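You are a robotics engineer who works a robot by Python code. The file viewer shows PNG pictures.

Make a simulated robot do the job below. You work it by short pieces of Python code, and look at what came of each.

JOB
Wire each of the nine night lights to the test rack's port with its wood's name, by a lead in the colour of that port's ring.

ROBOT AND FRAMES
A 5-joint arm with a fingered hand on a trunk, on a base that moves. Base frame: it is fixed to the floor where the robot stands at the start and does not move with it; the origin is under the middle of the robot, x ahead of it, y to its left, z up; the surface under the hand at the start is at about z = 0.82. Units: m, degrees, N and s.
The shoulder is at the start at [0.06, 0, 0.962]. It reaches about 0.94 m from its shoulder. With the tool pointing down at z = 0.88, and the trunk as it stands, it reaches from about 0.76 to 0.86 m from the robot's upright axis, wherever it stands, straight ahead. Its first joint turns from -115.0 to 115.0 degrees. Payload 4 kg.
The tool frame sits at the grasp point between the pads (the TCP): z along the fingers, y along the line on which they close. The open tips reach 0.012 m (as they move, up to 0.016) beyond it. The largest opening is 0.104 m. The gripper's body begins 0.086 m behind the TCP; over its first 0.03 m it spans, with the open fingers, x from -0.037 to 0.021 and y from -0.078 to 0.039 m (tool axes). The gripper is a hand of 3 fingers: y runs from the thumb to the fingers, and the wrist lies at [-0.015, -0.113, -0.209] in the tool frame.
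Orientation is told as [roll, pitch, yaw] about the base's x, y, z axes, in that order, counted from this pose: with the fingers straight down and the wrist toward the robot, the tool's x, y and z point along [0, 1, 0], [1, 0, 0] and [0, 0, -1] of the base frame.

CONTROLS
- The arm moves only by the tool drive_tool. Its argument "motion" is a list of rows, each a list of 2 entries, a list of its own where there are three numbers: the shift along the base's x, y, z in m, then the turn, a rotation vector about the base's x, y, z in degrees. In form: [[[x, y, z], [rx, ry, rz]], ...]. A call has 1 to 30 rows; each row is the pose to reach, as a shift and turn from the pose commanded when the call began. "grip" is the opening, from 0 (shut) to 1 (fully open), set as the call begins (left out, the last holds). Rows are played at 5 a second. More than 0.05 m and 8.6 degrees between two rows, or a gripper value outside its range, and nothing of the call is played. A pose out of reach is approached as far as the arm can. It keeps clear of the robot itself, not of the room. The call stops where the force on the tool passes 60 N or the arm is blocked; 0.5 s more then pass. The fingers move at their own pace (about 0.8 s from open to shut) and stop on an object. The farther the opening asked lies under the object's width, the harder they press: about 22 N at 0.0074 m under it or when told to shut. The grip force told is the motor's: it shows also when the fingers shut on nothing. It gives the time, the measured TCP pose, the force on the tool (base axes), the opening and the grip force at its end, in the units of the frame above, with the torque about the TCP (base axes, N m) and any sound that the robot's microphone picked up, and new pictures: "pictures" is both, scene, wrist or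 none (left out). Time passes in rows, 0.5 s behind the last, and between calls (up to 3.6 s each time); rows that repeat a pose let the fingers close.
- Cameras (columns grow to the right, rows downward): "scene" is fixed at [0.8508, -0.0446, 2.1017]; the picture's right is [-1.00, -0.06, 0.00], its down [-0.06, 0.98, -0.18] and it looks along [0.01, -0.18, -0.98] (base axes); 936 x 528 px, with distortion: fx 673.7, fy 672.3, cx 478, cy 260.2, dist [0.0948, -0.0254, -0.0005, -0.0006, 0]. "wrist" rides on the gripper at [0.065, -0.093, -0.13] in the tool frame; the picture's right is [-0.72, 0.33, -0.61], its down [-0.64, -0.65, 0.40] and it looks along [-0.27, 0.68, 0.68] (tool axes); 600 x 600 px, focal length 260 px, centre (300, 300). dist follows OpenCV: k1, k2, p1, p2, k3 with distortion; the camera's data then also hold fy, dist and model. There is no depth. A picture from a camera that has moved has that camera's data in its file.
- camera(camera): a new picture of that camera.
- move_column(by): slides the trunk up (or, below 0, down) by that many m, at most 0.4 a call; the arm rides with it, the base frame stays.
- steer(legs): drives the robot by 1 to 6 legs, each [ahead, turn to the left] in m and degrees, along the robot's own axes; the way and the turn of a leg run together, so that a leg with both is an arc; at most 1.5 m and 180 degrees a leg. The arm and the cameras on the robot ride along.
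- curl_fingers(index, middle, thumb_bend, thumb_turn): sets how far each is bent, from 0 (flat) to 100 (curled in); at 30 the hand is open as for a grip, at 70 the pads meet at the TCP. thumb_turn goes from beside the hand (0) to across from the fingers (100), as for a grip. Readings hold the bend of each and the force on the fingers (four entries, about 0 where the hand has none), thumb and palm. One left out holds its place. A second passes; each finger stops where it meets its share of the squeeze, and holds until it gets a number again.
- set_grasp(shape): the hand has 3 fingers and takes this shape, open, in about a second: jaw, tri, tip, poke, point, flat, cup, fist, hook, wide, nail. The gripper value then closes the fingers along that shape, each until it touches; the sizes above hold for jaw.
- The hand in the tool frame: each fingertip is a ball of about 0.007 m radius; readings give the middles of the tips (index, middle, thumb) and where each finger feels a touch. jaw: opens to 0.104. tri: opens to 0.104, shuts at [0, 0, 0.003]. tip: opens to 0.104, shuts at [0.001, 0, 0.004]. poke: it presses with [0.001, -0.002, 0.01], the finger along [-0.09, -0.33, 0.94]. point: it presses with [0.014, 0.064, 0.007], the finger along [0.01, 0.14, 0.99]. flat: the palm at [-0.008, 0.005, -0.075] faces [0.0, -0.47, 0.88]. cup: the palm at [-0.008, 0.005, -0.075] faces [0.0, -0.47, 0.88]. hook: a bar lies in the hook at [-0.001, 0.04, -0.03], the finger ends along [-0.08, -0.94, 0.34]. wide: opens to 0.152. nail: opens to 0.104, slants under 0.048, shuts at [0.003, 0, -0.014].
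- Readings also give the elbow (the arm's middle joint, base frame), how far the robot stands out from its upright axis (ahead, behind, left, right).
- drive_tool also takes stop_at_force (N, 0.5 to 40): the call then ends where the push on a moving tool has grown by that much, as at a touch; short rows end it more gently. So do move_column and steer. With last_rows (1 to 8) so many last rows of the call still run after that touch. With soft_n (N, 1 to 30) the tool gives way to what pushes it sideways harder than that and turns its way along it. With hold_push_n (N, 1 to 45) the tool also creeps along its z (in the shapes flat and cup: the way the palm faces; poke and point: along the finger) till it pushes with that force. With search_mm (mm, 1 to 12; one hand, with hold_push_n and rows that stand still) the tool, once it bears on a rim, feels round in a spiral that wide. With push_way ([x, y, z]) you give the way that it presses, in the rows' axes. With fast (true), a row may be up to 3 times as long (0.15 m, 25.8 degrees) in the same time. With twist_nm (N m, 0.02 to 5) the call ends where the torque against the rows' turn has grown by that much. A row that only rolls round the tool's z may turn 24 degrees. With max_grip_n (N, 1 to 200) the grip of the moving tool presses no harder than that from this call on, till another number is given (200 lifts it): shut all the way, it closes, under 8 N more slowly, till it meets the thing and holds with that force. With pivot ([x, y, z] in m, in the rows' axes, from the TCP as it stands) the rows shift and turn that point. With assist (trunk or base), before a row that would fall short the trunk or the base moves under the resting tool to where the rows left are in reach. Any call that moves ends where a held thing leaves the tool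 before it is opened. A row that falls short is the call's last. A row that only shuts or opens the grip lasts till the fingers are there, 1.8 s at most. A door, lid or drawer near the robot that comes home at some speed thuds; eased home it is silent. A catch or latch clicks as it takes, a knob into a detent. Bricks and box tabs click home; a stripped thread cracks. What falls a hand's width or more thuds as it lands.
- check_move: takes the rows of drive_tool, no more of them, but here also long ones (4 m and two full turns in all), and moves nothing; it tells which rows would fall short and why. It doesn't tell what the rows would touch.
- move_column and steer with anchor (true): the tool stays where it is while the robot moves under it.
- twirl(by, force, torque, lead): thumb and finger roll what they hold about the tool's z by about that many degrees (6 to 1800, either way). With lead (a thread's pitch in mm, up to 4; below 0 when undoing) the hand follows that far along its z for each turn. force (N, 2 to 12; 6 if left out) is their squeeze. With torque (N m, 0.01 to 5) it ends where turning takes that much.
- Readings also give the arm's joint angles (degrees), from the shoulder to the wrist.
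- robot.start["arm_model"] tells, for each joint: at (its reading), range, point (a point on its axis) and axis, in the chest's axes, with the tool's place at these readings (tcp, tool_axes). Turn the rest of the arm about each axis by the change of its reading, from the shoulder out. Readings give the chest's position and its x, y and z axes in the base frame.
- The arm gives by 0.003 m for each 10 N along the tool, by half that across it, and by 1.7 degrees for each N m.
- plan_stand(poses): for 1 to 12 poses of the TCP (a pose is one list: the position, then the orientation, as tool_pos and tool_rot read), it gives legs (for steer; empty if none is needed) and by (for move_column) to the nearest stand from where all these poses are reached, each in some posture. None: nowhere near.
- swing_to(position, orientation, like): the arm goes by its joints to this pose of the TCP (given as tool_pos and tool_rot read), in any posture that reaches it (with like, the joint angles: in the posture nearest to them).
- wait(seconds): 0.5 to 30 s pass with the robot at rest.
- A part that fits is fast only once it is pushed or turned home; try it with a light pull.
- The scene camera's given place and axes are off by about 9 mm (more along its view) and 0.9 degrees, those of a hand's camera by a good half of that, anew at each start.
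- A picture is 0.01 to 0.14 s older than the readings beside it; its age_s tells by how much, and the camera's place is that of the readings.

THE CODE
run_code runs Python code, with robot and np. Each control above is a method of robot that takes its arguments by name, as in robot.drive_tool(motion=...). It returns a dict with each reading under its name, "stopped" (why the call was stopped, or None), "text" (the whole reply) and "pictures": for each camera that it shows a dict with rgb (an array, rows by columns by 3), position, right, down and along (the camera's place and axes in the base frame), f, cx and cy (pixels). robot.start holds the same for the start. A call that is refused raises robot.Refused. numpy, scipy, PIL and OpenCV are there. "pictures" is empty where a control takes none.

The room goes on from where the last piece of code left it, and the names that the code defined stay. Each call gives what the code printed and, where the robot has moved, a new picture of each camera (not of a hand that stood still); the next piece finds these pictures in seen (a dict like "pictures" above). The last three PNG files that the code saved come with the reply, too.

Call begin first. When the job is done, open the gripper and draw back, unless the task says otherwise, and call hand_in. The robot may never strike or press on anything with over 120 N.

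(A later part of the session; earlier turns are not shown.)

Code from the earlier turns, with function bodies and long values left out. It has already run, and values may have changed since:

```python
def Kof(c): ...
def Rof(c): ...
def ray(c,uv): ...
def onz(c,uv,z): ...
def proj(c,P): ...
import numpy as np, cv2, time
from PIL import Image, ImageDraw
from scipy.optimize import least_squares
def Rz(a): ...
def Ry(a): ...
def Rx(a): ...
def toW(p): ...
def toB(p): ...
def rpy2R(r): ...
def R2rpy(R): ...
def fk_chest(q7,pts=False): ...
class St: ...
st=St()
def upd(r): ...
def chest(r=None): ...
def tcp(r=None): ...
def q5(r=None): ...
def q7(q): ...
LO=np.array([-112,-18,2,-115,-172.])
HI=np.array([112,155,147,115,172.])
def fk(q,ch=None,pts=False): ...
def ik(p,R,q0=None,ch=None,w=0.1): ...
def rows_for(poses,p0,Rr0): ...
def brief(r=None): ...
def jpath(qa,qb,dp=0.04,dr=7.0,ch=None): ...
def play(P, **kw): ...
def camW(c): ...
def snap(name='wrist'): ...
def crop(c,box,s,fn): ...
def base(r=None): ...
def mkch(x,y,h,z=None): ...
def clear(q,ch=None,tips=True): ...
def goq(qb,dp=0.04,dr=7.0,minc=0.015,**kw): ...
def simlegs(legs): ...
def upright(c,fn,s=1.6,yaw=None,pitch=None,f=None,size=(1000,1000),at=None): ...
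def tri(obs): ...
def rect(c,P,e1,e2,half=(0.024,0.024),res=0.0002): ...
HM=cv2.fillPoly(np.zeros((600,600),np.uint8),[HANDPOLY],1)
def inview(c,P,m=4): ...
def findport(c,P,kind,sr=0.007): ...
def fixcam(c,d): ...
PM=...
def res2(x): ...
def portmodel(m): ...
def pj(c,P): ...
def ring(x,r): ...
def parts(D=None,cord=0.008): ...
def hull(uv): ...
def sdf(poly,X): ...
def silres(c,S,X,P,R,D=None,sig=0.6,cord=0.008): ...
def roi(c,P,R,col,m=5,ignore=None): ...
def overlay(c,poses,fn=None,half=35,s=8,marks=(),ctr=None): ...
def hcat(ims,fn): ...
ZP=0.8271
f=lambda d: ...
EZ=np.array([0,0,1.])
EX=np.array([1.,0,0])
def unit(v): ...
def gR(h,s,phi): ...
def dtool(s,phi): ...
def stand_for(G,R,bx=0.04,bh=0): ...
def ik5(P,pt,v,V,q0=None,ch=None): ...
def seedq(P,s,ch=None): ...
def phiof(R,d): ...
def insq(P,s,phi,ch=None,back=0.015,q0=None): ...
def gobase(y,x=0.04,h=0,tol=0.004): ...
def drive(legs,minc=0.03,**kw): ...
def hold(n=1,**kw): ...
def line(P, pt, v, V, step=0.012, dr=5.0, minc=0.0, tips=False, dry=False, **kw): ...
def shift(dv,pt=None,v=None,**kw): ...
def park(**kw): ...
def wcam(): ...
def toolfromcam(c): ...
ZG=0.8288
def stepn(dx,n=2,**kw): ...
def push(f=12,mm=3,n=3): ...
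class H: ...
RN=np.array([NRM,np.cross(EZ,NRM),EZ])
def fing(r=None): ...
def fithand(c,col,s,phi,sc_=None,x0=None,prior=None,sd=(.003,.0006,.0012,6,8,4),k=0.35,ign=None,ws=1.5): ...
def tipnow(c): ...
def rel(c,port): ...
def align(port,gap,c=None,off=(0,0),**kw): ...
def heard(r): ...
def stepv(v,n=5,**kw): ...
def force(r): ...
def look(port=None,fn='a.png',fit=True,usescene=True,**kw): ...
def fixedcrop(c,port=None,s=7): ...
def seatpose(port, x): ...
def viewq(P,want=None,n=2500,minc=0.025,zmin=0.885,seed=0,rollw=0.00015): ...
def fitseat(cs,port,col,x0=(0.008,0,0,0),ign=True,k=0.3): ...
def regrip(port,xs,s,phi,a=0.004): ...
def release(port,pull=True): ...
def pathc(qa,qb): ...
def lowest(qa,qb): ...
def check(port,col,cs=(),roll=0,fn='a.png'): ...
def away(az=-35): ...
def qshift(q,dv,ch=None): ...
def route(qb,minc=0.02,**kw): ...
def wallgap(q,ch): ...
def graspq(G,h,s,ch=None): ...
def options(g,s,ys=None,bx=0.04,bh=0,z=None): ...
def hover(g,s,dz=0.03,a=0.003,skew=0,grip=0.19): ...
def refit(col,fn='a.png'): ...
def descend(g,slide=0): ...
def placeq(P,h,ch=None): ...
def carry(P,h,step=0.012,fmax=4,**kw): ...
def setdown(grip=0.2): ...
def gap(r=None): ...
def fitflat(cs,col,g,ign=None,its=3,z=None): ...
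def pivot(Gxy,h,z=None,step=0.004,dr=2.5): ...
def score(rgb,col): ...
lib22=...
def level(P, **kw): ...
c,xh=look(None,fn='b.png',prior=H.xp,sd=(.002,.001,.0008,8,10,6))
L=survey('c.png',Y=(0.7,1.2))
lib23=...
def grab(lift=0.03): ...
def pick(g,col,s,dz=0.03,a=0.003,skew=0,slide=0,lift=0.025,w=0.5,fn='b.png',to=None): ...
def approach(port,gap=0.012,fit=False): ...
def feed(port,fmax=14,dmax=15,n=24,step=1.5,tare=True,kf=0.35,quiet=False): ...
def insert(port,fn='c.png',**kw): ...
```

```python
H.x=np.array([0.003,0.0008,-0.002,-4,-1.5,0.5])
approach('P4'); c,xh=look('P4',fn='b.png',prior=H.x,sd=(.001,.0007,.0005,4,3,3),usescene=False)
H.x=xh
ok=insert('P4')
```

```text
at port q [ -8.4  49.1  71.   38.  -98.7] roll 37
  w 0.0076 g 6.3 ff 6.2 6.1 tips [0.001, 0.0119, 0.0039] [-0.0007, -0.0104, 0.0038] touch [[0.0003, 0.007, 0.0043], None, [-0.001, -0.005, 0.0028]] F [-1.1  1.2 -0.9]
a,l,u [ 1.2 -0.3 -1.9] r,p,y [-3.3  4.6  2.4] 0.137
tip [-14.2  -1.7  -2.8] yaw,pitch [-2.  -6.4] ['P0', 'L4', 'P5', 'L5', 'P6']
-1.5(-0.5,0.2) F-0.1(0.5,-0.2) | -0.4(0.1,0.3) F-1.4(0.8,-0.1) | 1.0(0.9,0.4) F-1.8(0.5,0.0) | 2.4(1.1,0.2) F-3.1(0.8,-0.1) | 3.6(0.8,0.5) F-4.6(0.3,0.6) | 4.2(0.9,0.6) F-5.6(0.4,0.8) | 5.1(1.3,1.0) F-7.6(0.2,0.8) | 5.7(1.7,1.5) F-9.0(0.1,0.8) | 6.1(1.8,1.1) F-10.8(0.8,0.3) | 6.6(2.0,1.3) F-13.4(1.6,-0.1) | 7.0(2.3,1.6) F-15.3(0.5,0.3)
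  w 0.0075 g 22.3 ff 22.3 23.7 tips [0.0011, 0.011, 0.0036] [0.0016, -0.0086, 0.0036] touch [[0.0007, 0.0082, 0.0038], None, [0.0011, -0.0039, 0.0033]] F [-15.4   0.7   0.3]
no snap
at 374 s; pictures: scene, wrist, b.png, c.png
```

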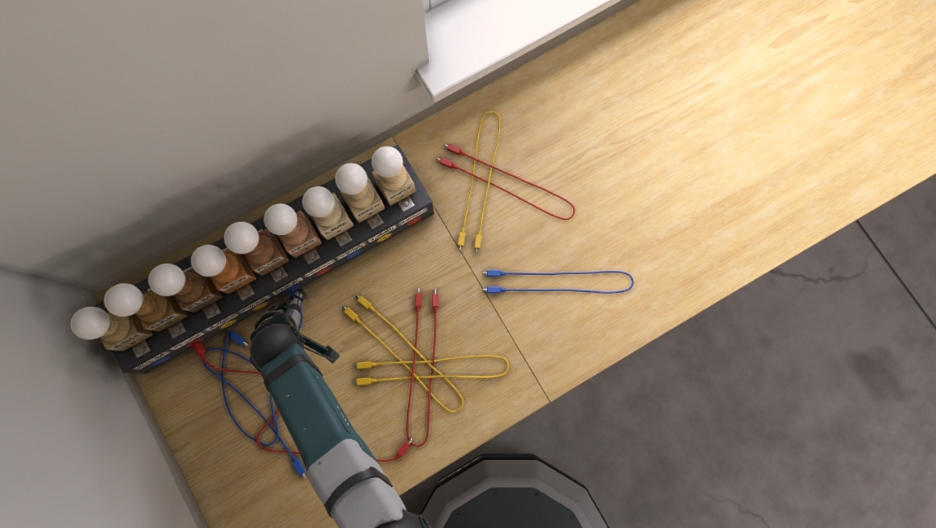

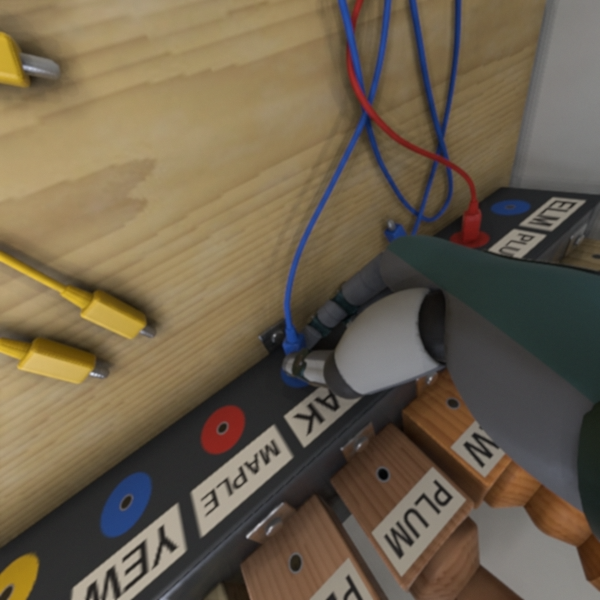

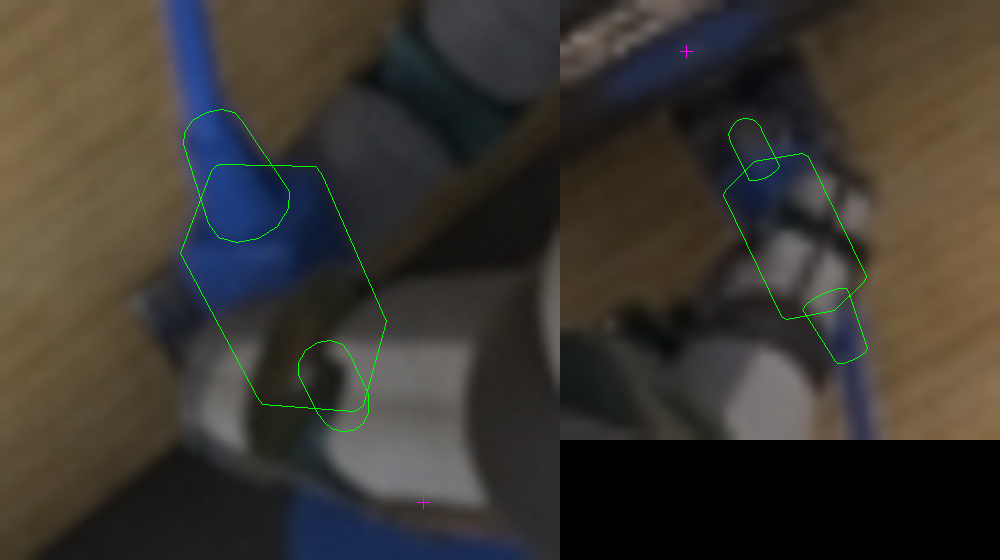

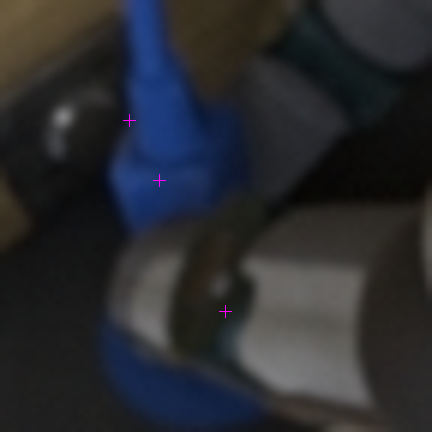

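```python
lib24=r'''
def status(port,r):
    F=force(r)-H.F0; c=wcam(); e=rel(c,port)[0]
    return F,e,c,'%.1f(%.1f,%.1f) F%.1f(%.1f,%.1f)'%(*e,*F)+(' '+str(heard(r)) if heard(r) else '')+(' '+r['stopped'] if r['stopped'] else '')
def feed(port,fmax=15,dmax=15,n=24,step=1.5,tare=True,bias=0.06,aim=(0,0),hard=False):
    # by position: the plug's axis stays on the socket's, the pinch leaning a little against the tipping moment
    if tare: H.F0=force(hold(9))
    F,e,c,_=status(port,st.r); snapped=False; log=[]
    p,R=tcp(); up=(RN@R@gR(0,H.s,H.phi).T@EZ)[1:]*min(1,-H.x[2]/0.002)
    for k in range(n):
        goal=np.array(aim)+up*bias*min(F[0],0)
        lat=np.clip(-0.7*(e[1:]-goal),-0.9,0.9); kw={}
        if not hard and F[0]<-2.5: hard=True; kw=dict(grip=0,max_grip_n=200)
        r=stepv([step,*lat],5,**kw); F,e,c,t=status(port,r); log.append(t)
        if 'snap' in str(r.get('heard')): snapped=True
        if F[0]<-fmax or e[0]>dmax or (snapped and F[0]<-10.5) or gap()<0.002 or (F[0]<-5.5 and e[0]<2.0): break
    print(' | '.join(log)); fing(); return snapped
'''
open('/workdir/lib24.py','w').write(lib24); exec(lib24)
for v in([-3,-1,-0.7],[-2,-1,-0.8],[0,-0.8,-0.6]):
    r=stepv(v,5); print(status('P4',r)[3])
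ims=[fixedcrop(wcam(),'P4',s=6)]
ok=feed('P4',tare=False,hard=True); ims.append(fixedcrop(wcam(),'P4',s=6)); hcat(ims,'c.png'); print(ok)
```

```text
6.0(1.4,1.0) F-9.3(0.7,0.6)
5.4(1.0,0.7) F-5.1(-0.1,0.7)
5.3(0.2,-0.1) F-5.7(0.5,1.0)
5.6(0.2,-0.1) F-8.8(0.9,1.3) | 7.4(-0.2,0.1) F-8.7(1.2,1.3) | 9.0(-0.3,-0.1) F-8.2(1.0,1.5) {'heard': 'snap'} | 9.7(-0.1,-0.2) F-11.0(0.6,3.7)
  w 0.0072 g 22.2 ff 21.5 23.7 tips [0.0011, 0.011, 0.0036] [-0.0003, -0.0092, 0.003] touch [[0.0013, 0.007, 0.0026], None, [-0.0003, -0.0047, 0.0036]] F [-11.1   0.8   3.7]
True
at 381 s; pictures: scene, wrist, c.png
```

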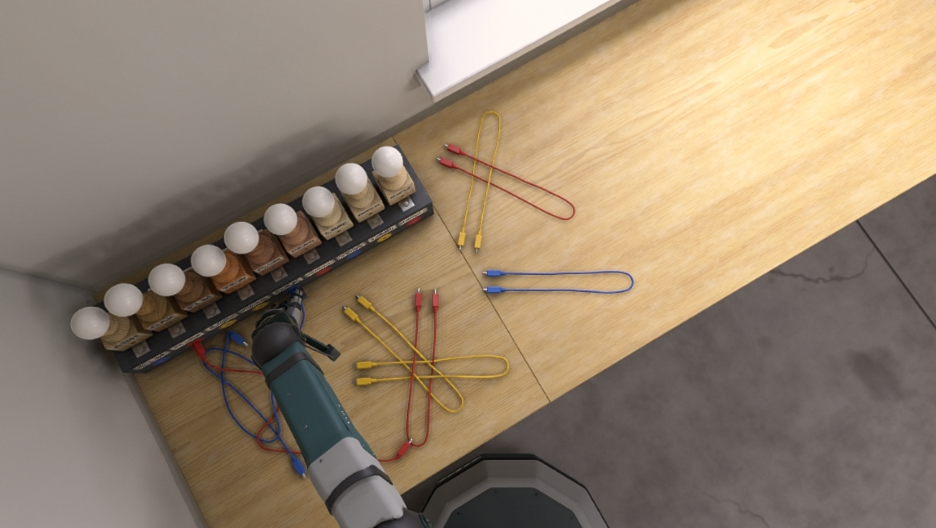

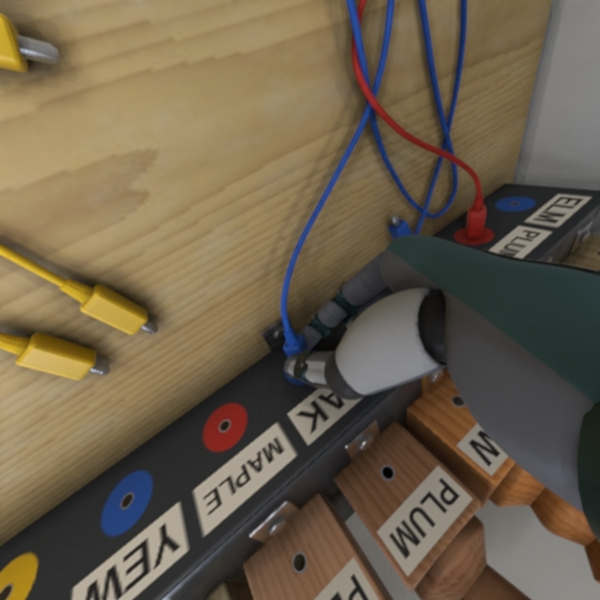

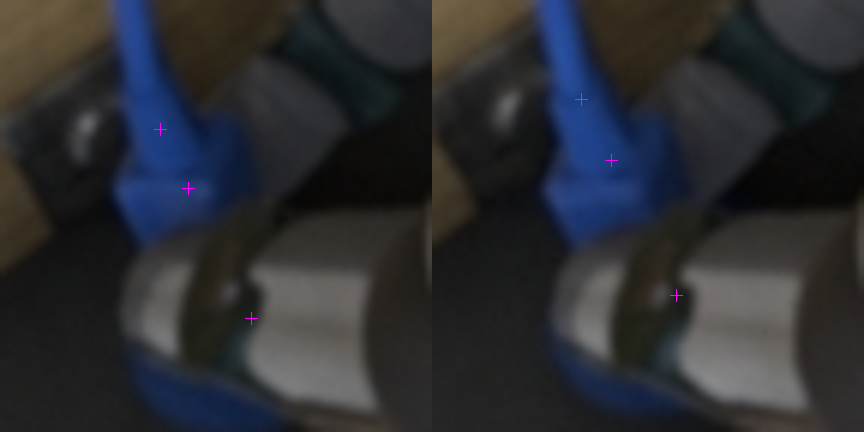

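```python
r=stepv([1.2,0,0.5],5); print(status('P4',r)[3])
c1=release('P4'); check('P4','b',[c1],-37)
away(); L=survey('b.png',Y=(0.6,1.2))
```

```text
10.3(-0.2,0.2) F-13.6(0.7,3.0)
light pull [2.6 0.8 0.2] {}
P4 depth 9.1 roll 47 pitch -13.1 yaw 1.2 0.248
0 r 0.6933 0.6705 -33 0.9 | 1 r 0.4733 0.8271 -72 0.86 | 2 r 0.6750 0.6441 -30 0.77 | 3 r 0.8222 1.0565 0 0.7 | 4 y 0.7400 0.7592 21 0.9 | 5 y 0.6395 0.8152 64 0.9 | 6 y 0.7345 0.7913 18 0.89 | 7 y 0.6144 0.8306 63 0.88 | 8 b 0.5446 1.0016 -178 0.98 | 9 b 0.5776 0.9410 -158 0.94 | 10 b 0.8040 0.9895 -155 0.83 |
at 402 s; pictures: scene, wrist, a.png, b.png
```

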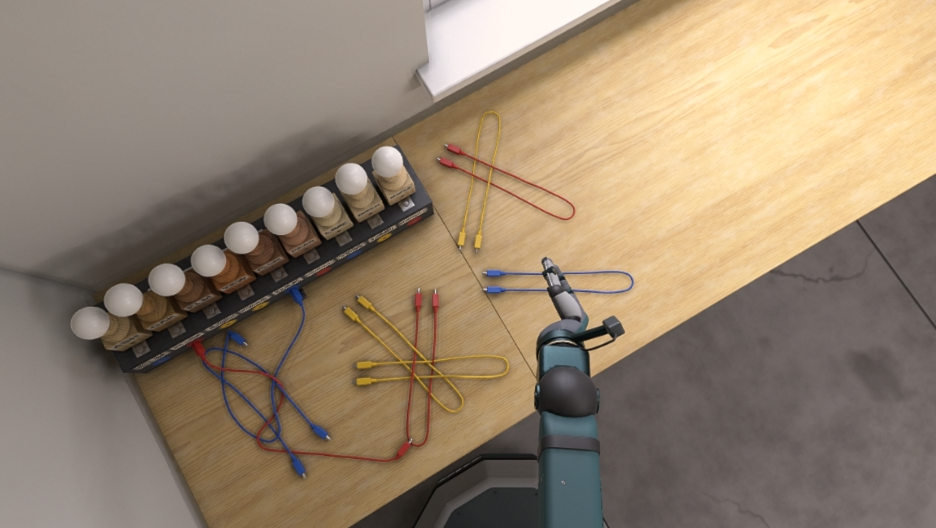

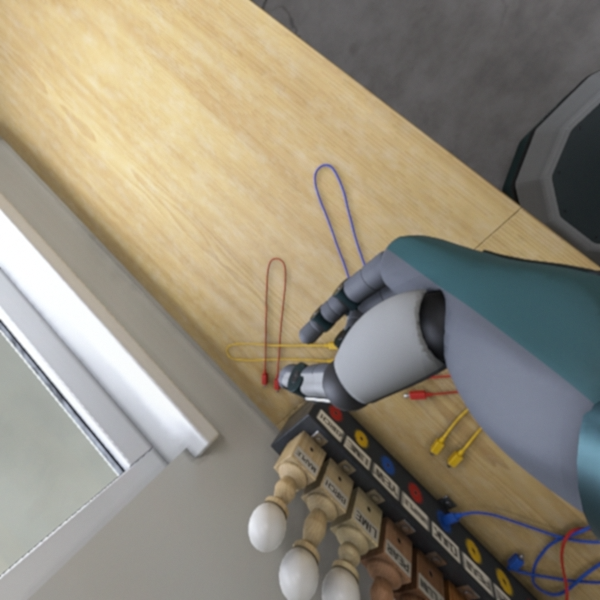

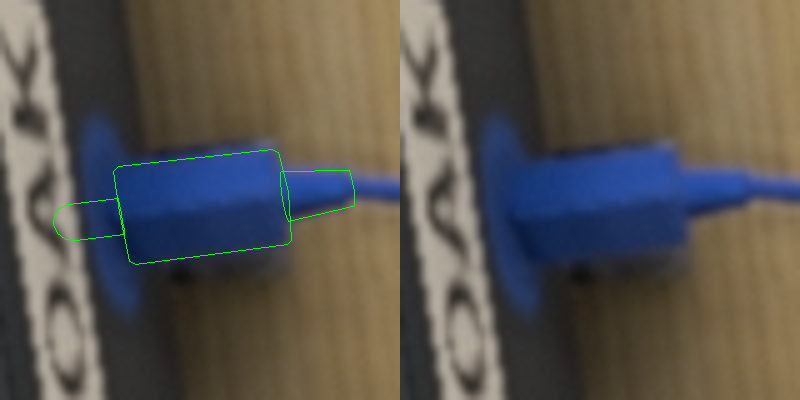

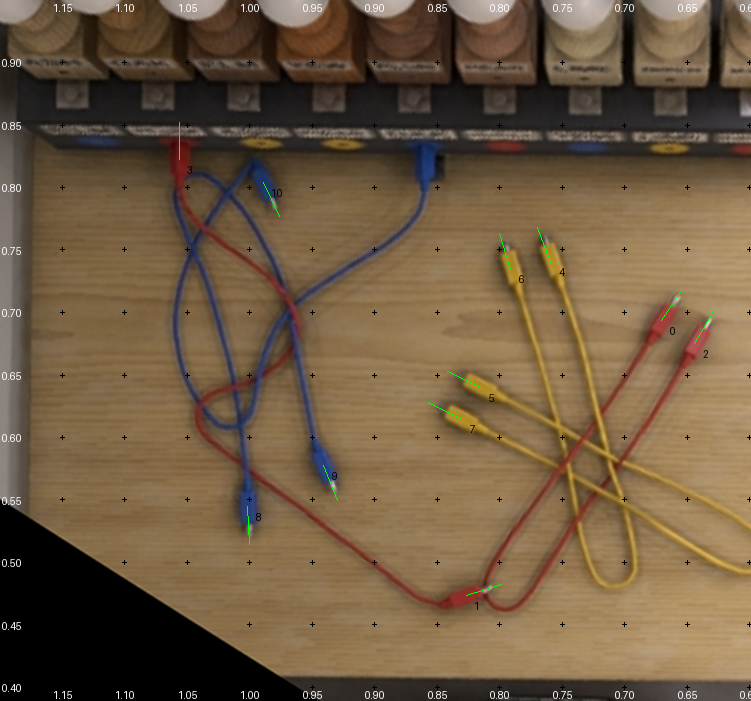

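```python
lib25=r'''
def lookdown(P,h=0.2,fn='a.png',half=(0.17,0.13),res=0.0003):
    # camera about h over P, with P in the free part of the picture
    rng=np.random.default_rng(1); ch=chest(); best=(9,None); q0=q5(); P=np.r_[P,ZP]; s0=seedq(P,1)
    C=[P+[a*half[0]*.8,b*half[1]*.8,0] for a,b in((1,1),(1,-1),(-1,1),(-1,-1),(0,0),(1,0),(-1,0),(0,1),(0,-1))]; C=np.array(C)
    for i in range(1800):
        q=np.array([s0[0]+rng.uniform(-22,22),rng.uniform(5,60),rng.uniform(50,125),rng.uniform(-15,85),rng.uniform(-170,170)]) if i<1000 or best[1] is None else best[1]+rng.normal(size=5)*[1,2,3,3,8]
        if np.any(q<LO+2) or np.any(q>HI-2): continue
        p,R=fk(q,ch)
        if p[2]<0.9: continue
        Qc=((C-p)@R-CT['position'])@Rof(CT).T
        if Qc[:,2].min()<0.03: continue
        uv=300+260*Qc[:,:2]/Qc[:,2:]; out=(uv<5).any(1)|(uv>595).any(1); ui=np.clip(uv,0,599).astype(int); bad=out|(HM[ui[:,1],ui[:,0]]>0)
        cost=np.linalg.norm(p+R@CT['position']-P-[0,0,h])+0.04*bad.sum()+0.1*bad[4]+0.0001*abs(q[4]-q0[4])
        if cost<best[0] and clear(q,ch)[0]>0.025: best=(cost,q)
    route(best[1]); hold(2); c=wcam()
    top(c,fn,X=(P[0]-half[0],P[0]+half[0]),Y=(P[1]-half[1],P[1]+half[1]),res=res); return c
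'''
open('/workdir/lib25.py','w').write(lib25); exec(lib25)
c=lookdown([0.68,1.0],0.25,half=(0.16,0.11))
```

```text
at 409 s; pictures: scene, wrist, a.png
```

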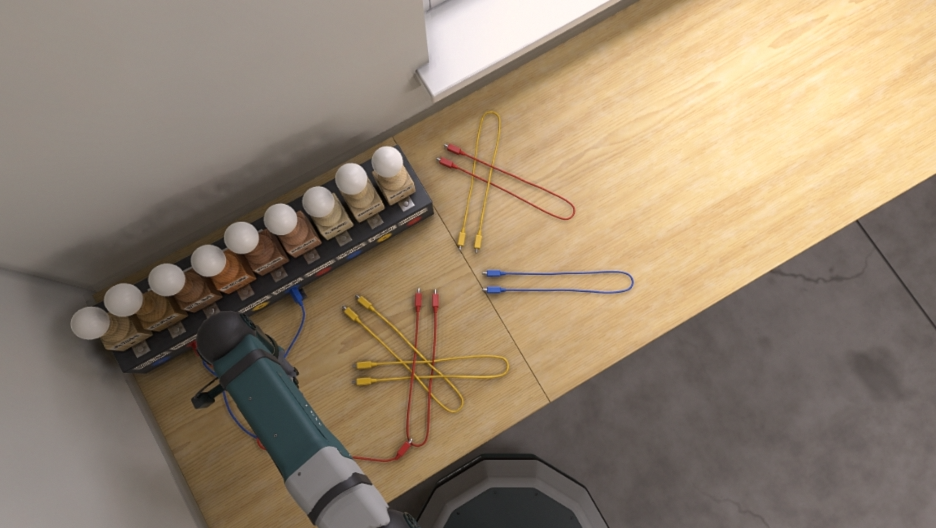

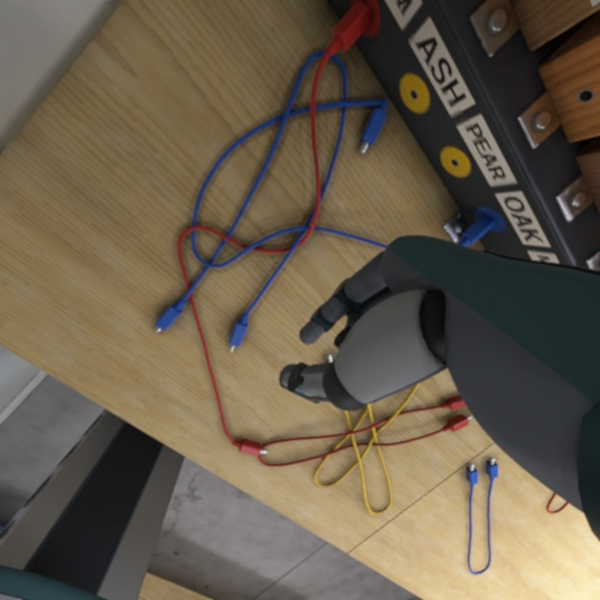

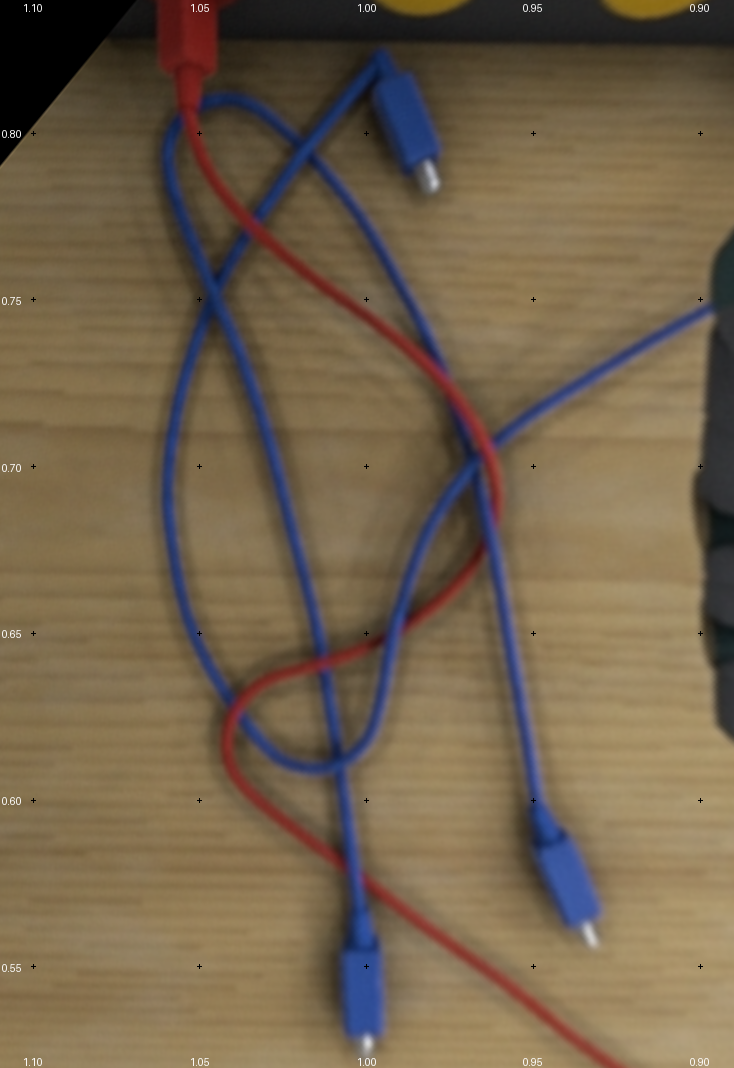

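```python
g,e=fitflat(c,'b',L[10][1]); print(g,e)
lib26=r'''
def dragtop(g,to,back=0.002,s=-1,phi=35,h=0,f=2.0):
    # index tip on the plug's top, then slide it along the way points
    hold(2,grip=0.3); it=np.array(st.r['fingertips'][0]); v=dtool(s,phi); V=Rz(h)@EX
    C=np.r_[g[:2],ZP+0.0056+0.007]-back*(Rz(g[2])@EX)
    q,e=ik5(C+[-0.03,0,0.05],it,v,V,seedq(C,s)); route(q); line(C+[0,0,0.012],it,v,V,step=0.015); hold(2)
    c=wcam(); off=toolfromcam(c)[0]-tcp()[0]; it=np.array(st.r['fingertips'][0])
    line(C+[0,0,0.002]-off,it,v,V,step=0.004,stop_at_force=3)
    for k in range(9):
        r=stepv([0,0,-0.8],2)
        if r['finger forces'][0]>f: break
    p,R=tcp(); C1=p+R@it; print('on top',k,((C1-C)*1000).round(1),r['finger forces'])
    for P in to:
        r=shift(np.r_[np.array(P)-g[:2],0]+C1-(tcp()[0]+tcp()[1]@it),pt=it,v=v,step=0.004,minc=-0.003); print(r['finger forces'],toW(r['ft_force']).round(1))
    shift([0,0,0.035],pt=it,v=v,step=0.012)
'''
open('/workdir/lib26.py','w').write(lib26); exec(lib26)
dragtop(g,[(0.79,0.97),(0.775,0.94)])
away(); L=survey('b.png',Y=(0.8,1.2))
```

```text
[   0.8036    0.9884 -156.2704] 0.2096282904361373
on top 5 [ 0.7 -0.2 -0.8] [2.1, 0.1, 0.0, 0.0, 0.1, 0.0]
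[3.2, 0.1, 0.0, 0.0, 0.0, 0.0] [ 0.2 -0.3  4. ]
[0.1, 0.0, 0.0, 0.0, 0.0, 0.0] [ 0.6  0.3 -0.5]
0 r 0.4732 0.8271 -72 0.86 | 1 r 0.8225 1.0564 -0 0.7 | 2 y 0.6144 0.8303 64 0.89 | 3 y 0.6396 0.8152 64 0.84 | 4 b 0.5446 1.0016 -178 0.97 | 5 b 0.5775 0.9410 -158 0.94 | 6 b 0.8063 0.9874 -162 0.79 |
at 429 s; pictures: scene, wrist, b.png
```

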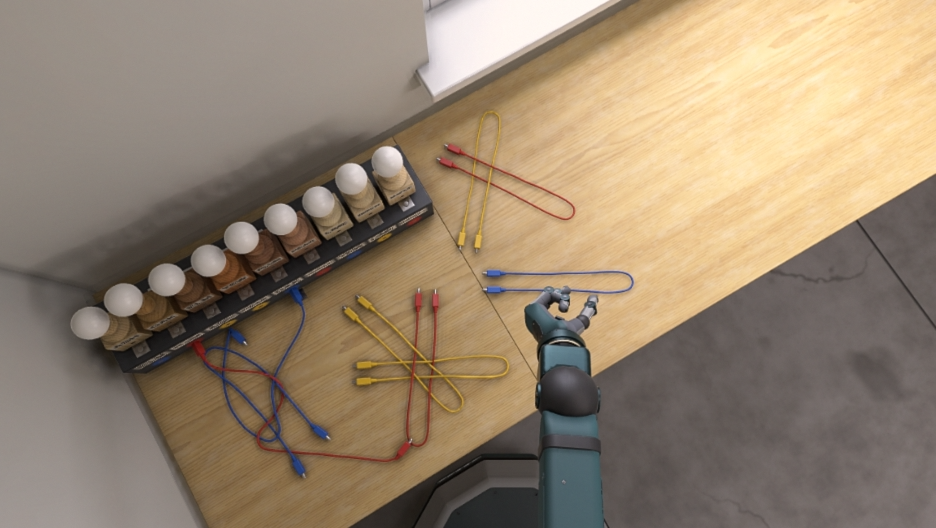

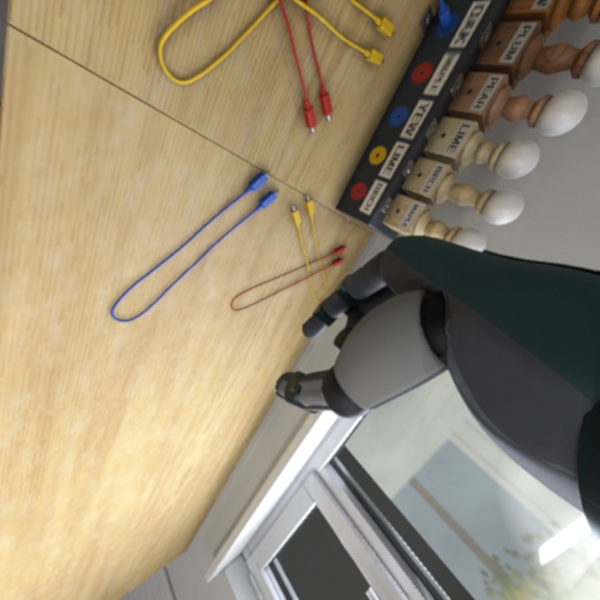

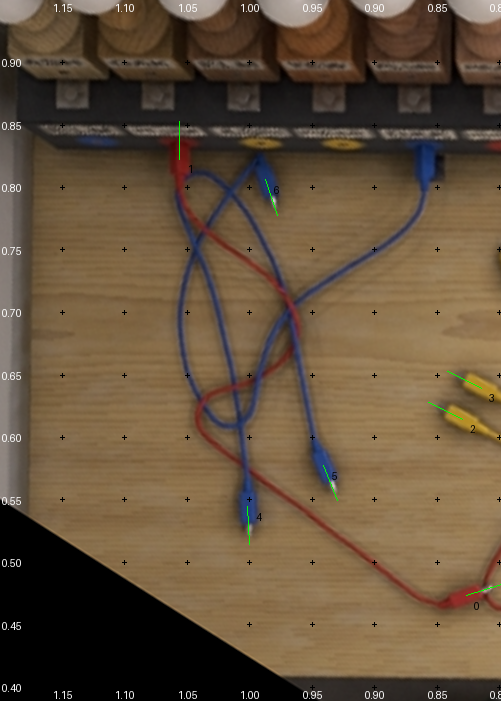

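```python
g=L[6][1]
r=upd(robot.set_grasp(shape='point')); print(r['fingertips'],r['bend'])
it=np.array(r['fingertips'][0]); C=np.r_[g[:2],ZP+0.0056+0.007]
def pokeq(P,tilt=15):
    f=lambda y: fk([y[0],y[1],y[2],142.9-tilt-y[1]-y[2],0])[0]+fk([y[0],y[1],y[2],142.9-tilt-y[1]-y[2],0])[1]@it-P
    y=least_squares(f,[0,40,80]).x; return np.array([y[0],y[1],y[2],142.9-tilt-y[1]-y[2],0])
q=pokeq(C); print(q,clear(q),fk(q)[1][:,2])
route(pokeq(C+[-0.02,0,0.06])); goq(pokeq(C+[0,0,0.012]),minc=0.005,dp=0.015); hold(2)
c=wcam(); p_,R_=toolfromcam(c); print((p_+R_@it-C)*1000,c['ob'])
overlay(c,[(np.r_[g[:2],ZP],Rz(g[2]))],'a.png',half=45,s=6,marks=[p_+R_@it,C])
```

```text
[[0.0128, 0.0632, 0.0012], [-0.0094, -0.0079, -0.0515], [0.0175, 0.0329, -0.0268]] [28.0, 96.0, 100.0, 62.0]
[-13.0577  41.9    101.2717 -15.2717   0.    ] (0.0051, 'bench', 14) [ 0.2551  0.053  -0.9654]
[-1.7564  0.42   12.4818] ['P0', 'L0', 'L1', 'L2']
at 436 s; pictures: scene, wrist, a.png
```

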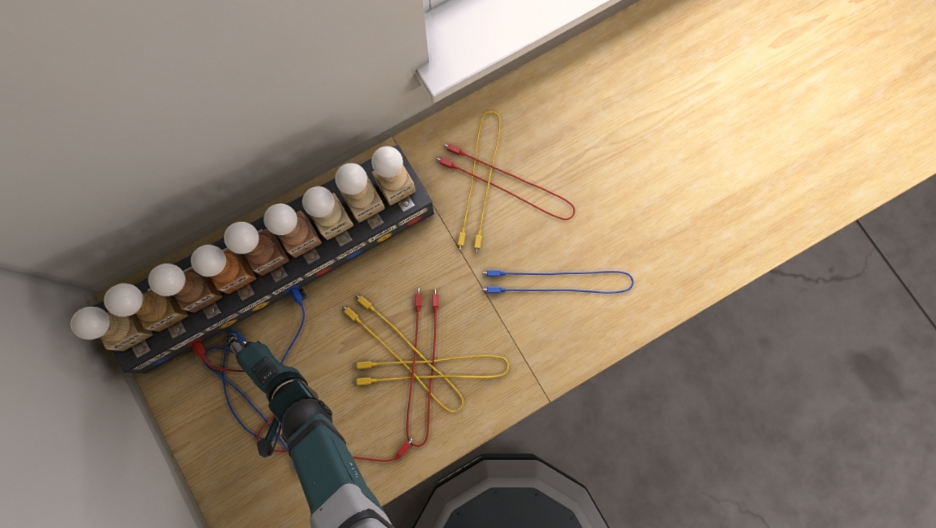

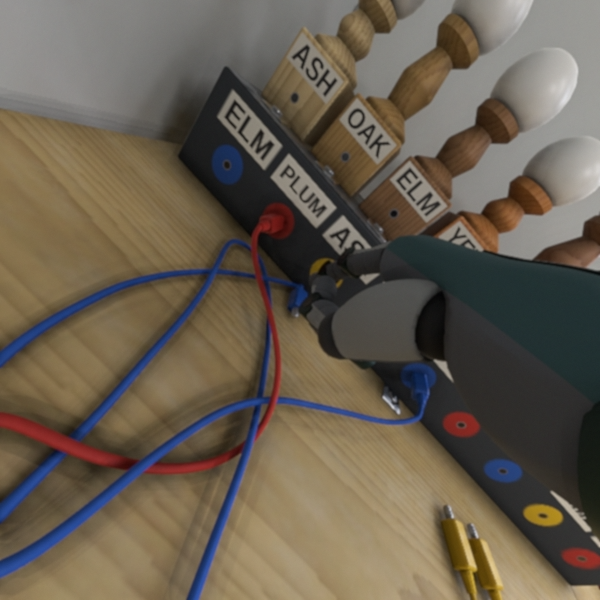

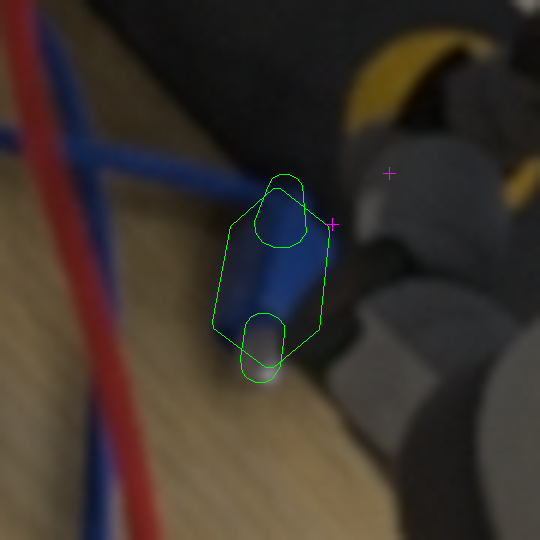

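```python
EZt=np.array([0,0,1.])
shift([0.003,0,-0.010],pt=it,step=0.004,stop_at_force=3,minc=-0.01)
for k in range(9):
    r=stepv([0,0,-0.8],2)
    if r['finger forces'][0]>2: break
p_,R_=tcp(); print(k,(p_+R_@it-C)*1000,r['finger forces'],r.get('touch'))
ims=[]
for dv in([-0.008,-0.004,0],[-0.008,-0.010,0],[-0.008,-0.015,0],[-0.008,-0.018,0]):
    r=shift(dv,pt=it,step=0.004,minc=-0.01); print(r['finger forces'],toW(r['ft_force']).round(1))
    c=wcam(); ims.append(Image.fromarray(c['rgb']).crop((250,255,350,345)).resize((300,270),Image.BICUBIC))
    if r['finger forces'][0]<0.5: break
hcat(ims,'a.png')
shift([0,0,0.05],pt=it,step=0.015,minc=-0.01)
away(); upd(robot.set_grasp(shape='tip')); hold(grip=0.19); L=survey('b.png',Y=(0.8,1.2))
```

```text
7 [ 2.3477  1.6631 -4.3661] [2.1, 0.1, 0.0, 0.1, 0.0, 0.0] [[0.0138, 0.0608, 0.0044], None, None]
[1.8, 0.0, 0.0, 0.0, 0.1, 0.0] [0.5 0.4 1.1]
[2.7, 0.0, 0.0, 0.1, 0.1, 0.0] [0.3 0.6 3.4]
[0.1, 0.0, 0.1, 0.0, 0.1, 0.0] [-0.9  0.3 -1.2]
0 r 0.4732 0.8271 -72 0.86 | 1 r 0.8221 1.0567 1 0.7 | 2 y 0.6145 0.8304 63 0.89 | 3 y 0.6395 0.8151 64 0.84 | 4 b 0.5446 1.0016 -178 0.98 | 5 b 0.5775 0.9410 -158 0.95 | 6 b 0.8060 0.9859 -162 0.8 |
at 453 s; pictures: scene, wrist, a.png, b.png
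```

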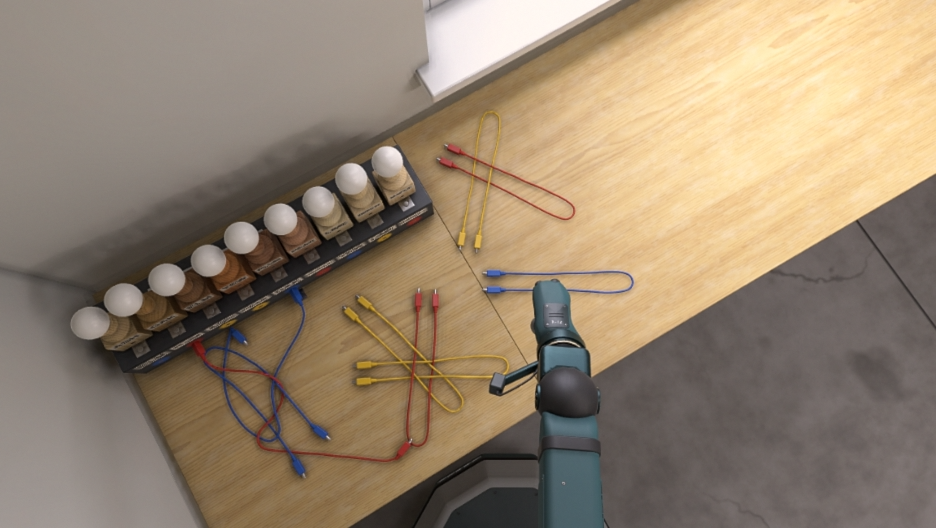

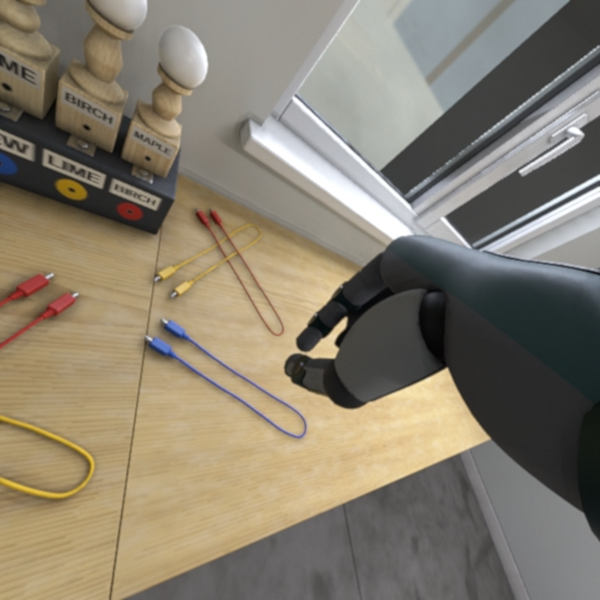

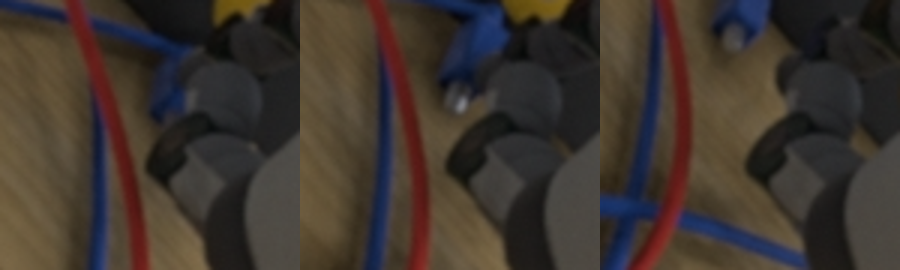

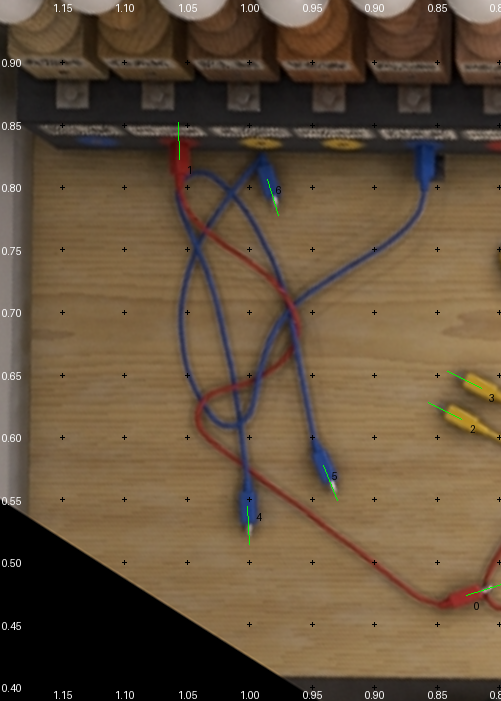

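```python
q=viewq(np.array([0.808,0.99,0.828]),want=unit([0.3,0.1,-1]),zmin=0.885); route(q); hold(2); c=wcam()
g,e=fitflat(c,'b',L[6][1]); print(g,e,c['position'])
hcat([overlay(c,[(np.r_[g[:2],ZP],Rz(g[2]))],half=50,s=6),top(c,X=(0.75,0.84),Y=(0.95,1.05),res=0.00015)],'a.png')
for sk in(-15,-22):
  for y in(0.5,0.55,0.6):
    ch=mkch(0.05,y,20); G=np.r_[g[:2],ZG]+0.004*(Rz(g[2])@EX); q,phi=graspq(G,g[2]+sk,1,ch); print(sk,y,None if q is None else (q.round(0),round(phi),clear(q,ch,False)))
```

```text
[   0.8056    0.9848 -163.9971] 0.22851771093848713 [0.7424 0.9632 1.0328]
-15 0.5 None
-15 0.55 None
-15 0.6 None
-22 0.5 (array([-16.,  66.,  61., -12., -69.]), -58, (0.0001, 'bench', 0))
-22 0.55 (array([-13.,  62.,  75., -30., -77.]), -68, (-0.024, 'bench', 0))
-22 0.6 None
at 461 s; pictures: scene, wrist, a.png
```

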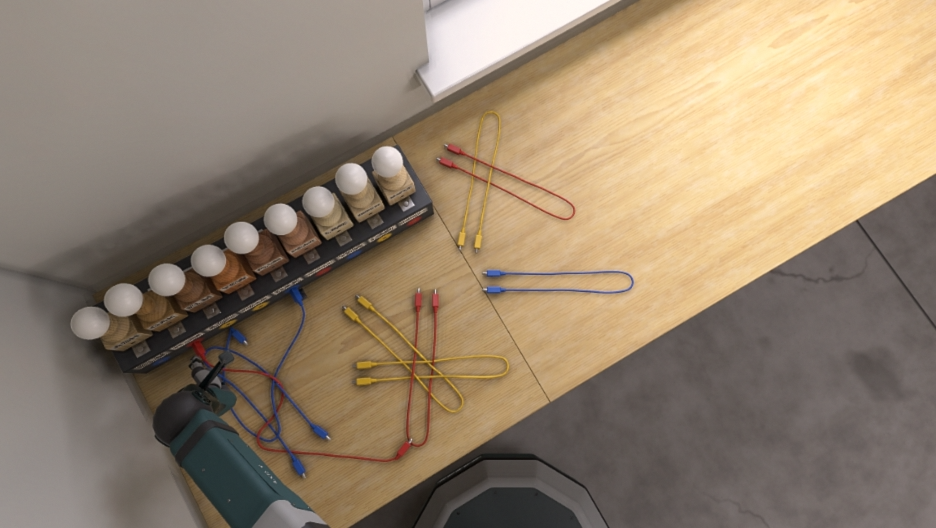

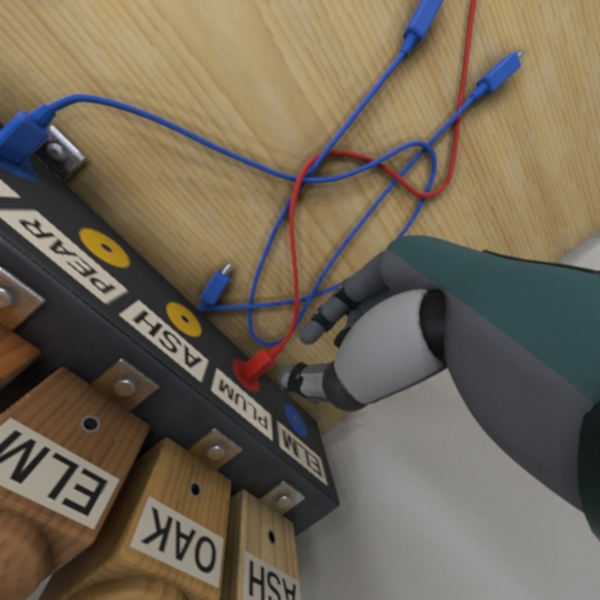

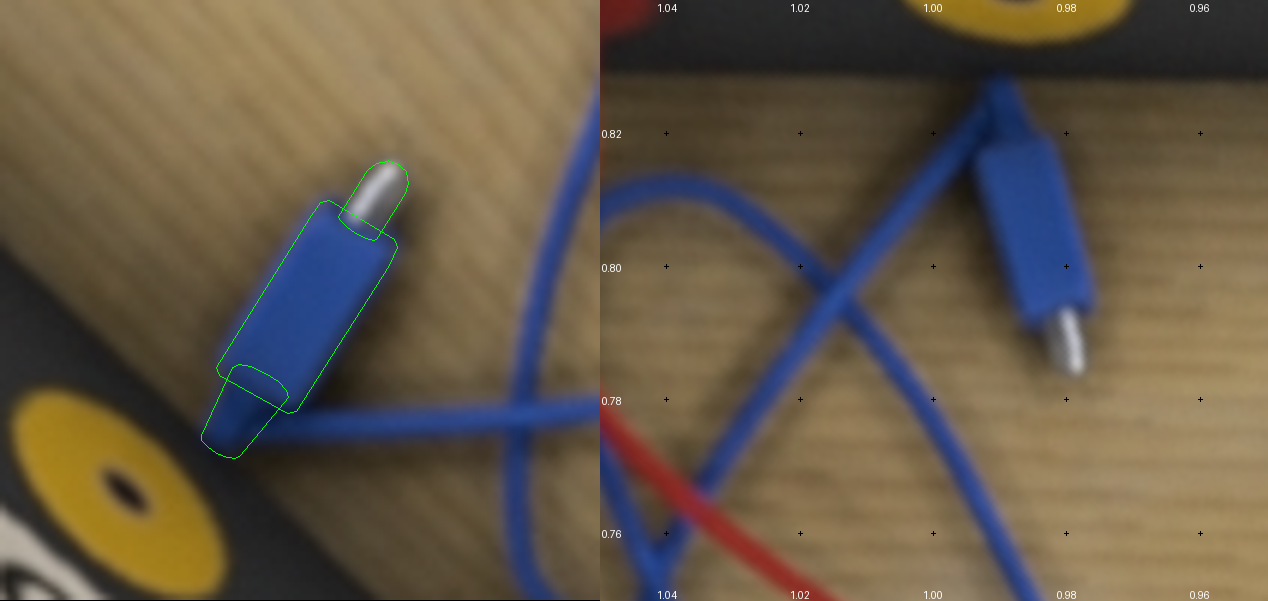

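```python
away(-20)
r=upd(robot.set_grasp(shape='point')); it=np.array(r['fingertips'][0]); print(it)
C=np.array([0.797,0.9995,0.8295])
route(pokeq(C+[-0.02,0,0.07],10)); goq(pokeq(C+[0,0,0.02],10),minc=0.0,dp=0.015); hold(2)
c=wcam(); p_,R_=toolfromcam(c); e=p_+R_@it-C; print(e*1000)
r=shift(-e,pt=it,step=0.004,stop_at_force=2.5,minc=-0.03); print(r['finger forces'],r['stopped'])
r=shift([-0.002,-0.016,0],pt=it,step=0.002,minc=-0.03); print(r['finger forces'])
shift([-0.001,0.002,0.05],pt=it,step=0.012,minc=-0.03)
away(); upd(robot.set_grasp(shape='tip')); hold(grip=0.17); L=survey('b.png',Y=(0.8,1.2))
```

```text
[ 0.0143  0.0662 -0.0011]
[-1.1462 -0.8885 18.8158]
[0.2, 0.0, 0.1, 0.0, 0.1, 0.1] None
[0.1, 0.0, 0.0, 0.0, 0.1, 0.1]
0 r 0.4733 0.8272 -72 0.86 | 1 r 0.8224 1.0563 -1 0.7 | 2 y 0.6145 0.8305 63 0.88 | 3 y 0.6395 0.8151 64 0.84 | 4 b 0.5446 1.0016 -178 0.98 | 5 b 0.5777 0.9410 -159 0.95 | 6 b 0.8085 0.9785 -142 0.78 |
at 486 s; pictures: scene, wrist, b.png
```

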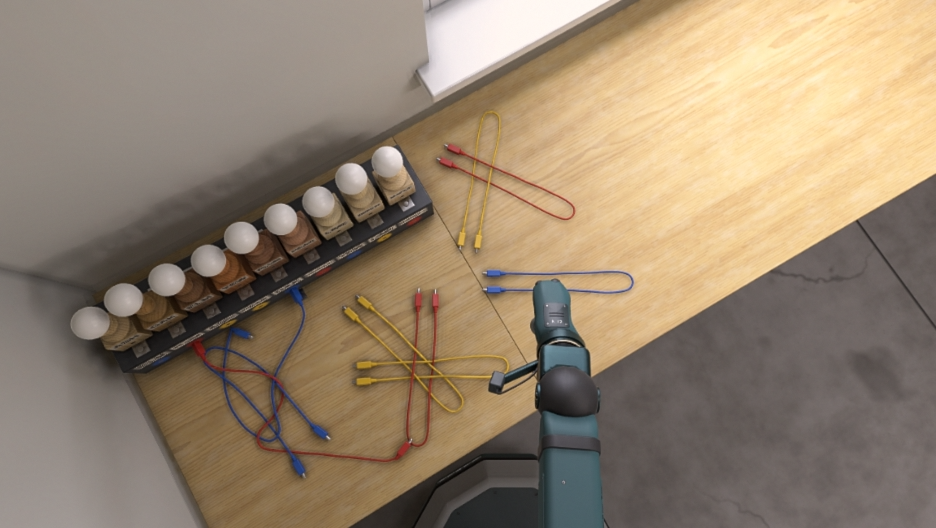

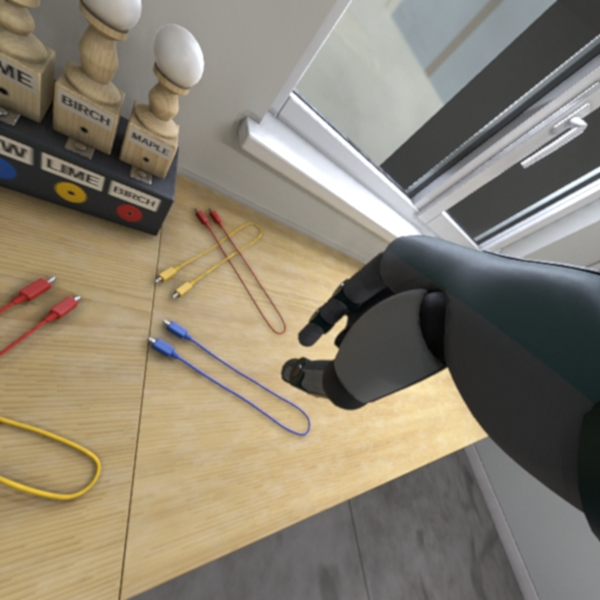

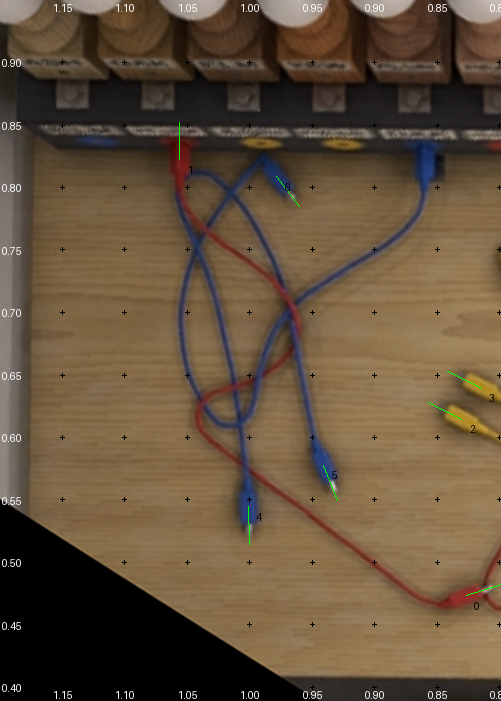

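```python
route([75,5,108,25,0]); drive([[0,61]]); print(base())
g=L[6][1]; G=np.r_[g[:2],ZG]+0.003*(Rz(g[2])@EX)
for sk in(8,11,14,17):
    q,phi=graspq(G,g[2]+sk,-1); print(sk,None if q is None else (q.round(0),round(phi),clear(q,None,False),clear(q)))
print(insq(PM['L1'],-1,42))
```

```text
(np.float64(0.04445387349179923), np.float64(0.8141268040861787), np.float64(59.06096797668931))
8 (array([ 54.,  55.,  94., -38.,  73.]), -64, (0.0006, 'bench', 12), (-0.0027, 'rack', 31))
11 (array([ 54.,  52.,  92., -26.,  66.]), -54, (0.0002, 'rack', 10), (-0.0033, 'rack', 31))
14 (array([ 54.,  51.,  89., -17.,  60.]), -47, (-0.0019, 'rack', 10), (-0.0038, 'rack', 31))
17 (array([ 53.,  51.,  87., -10.,  55.]), -41, (-0.0056, 'rack', 9), (-0.0056, 'rack', 9))
(array([ 42.9276,  60.5116,  41.562 ,  43.9852, -98.3889]), 9.211953530497469e-10)
at 492 s; pictures: scene, wrist
```

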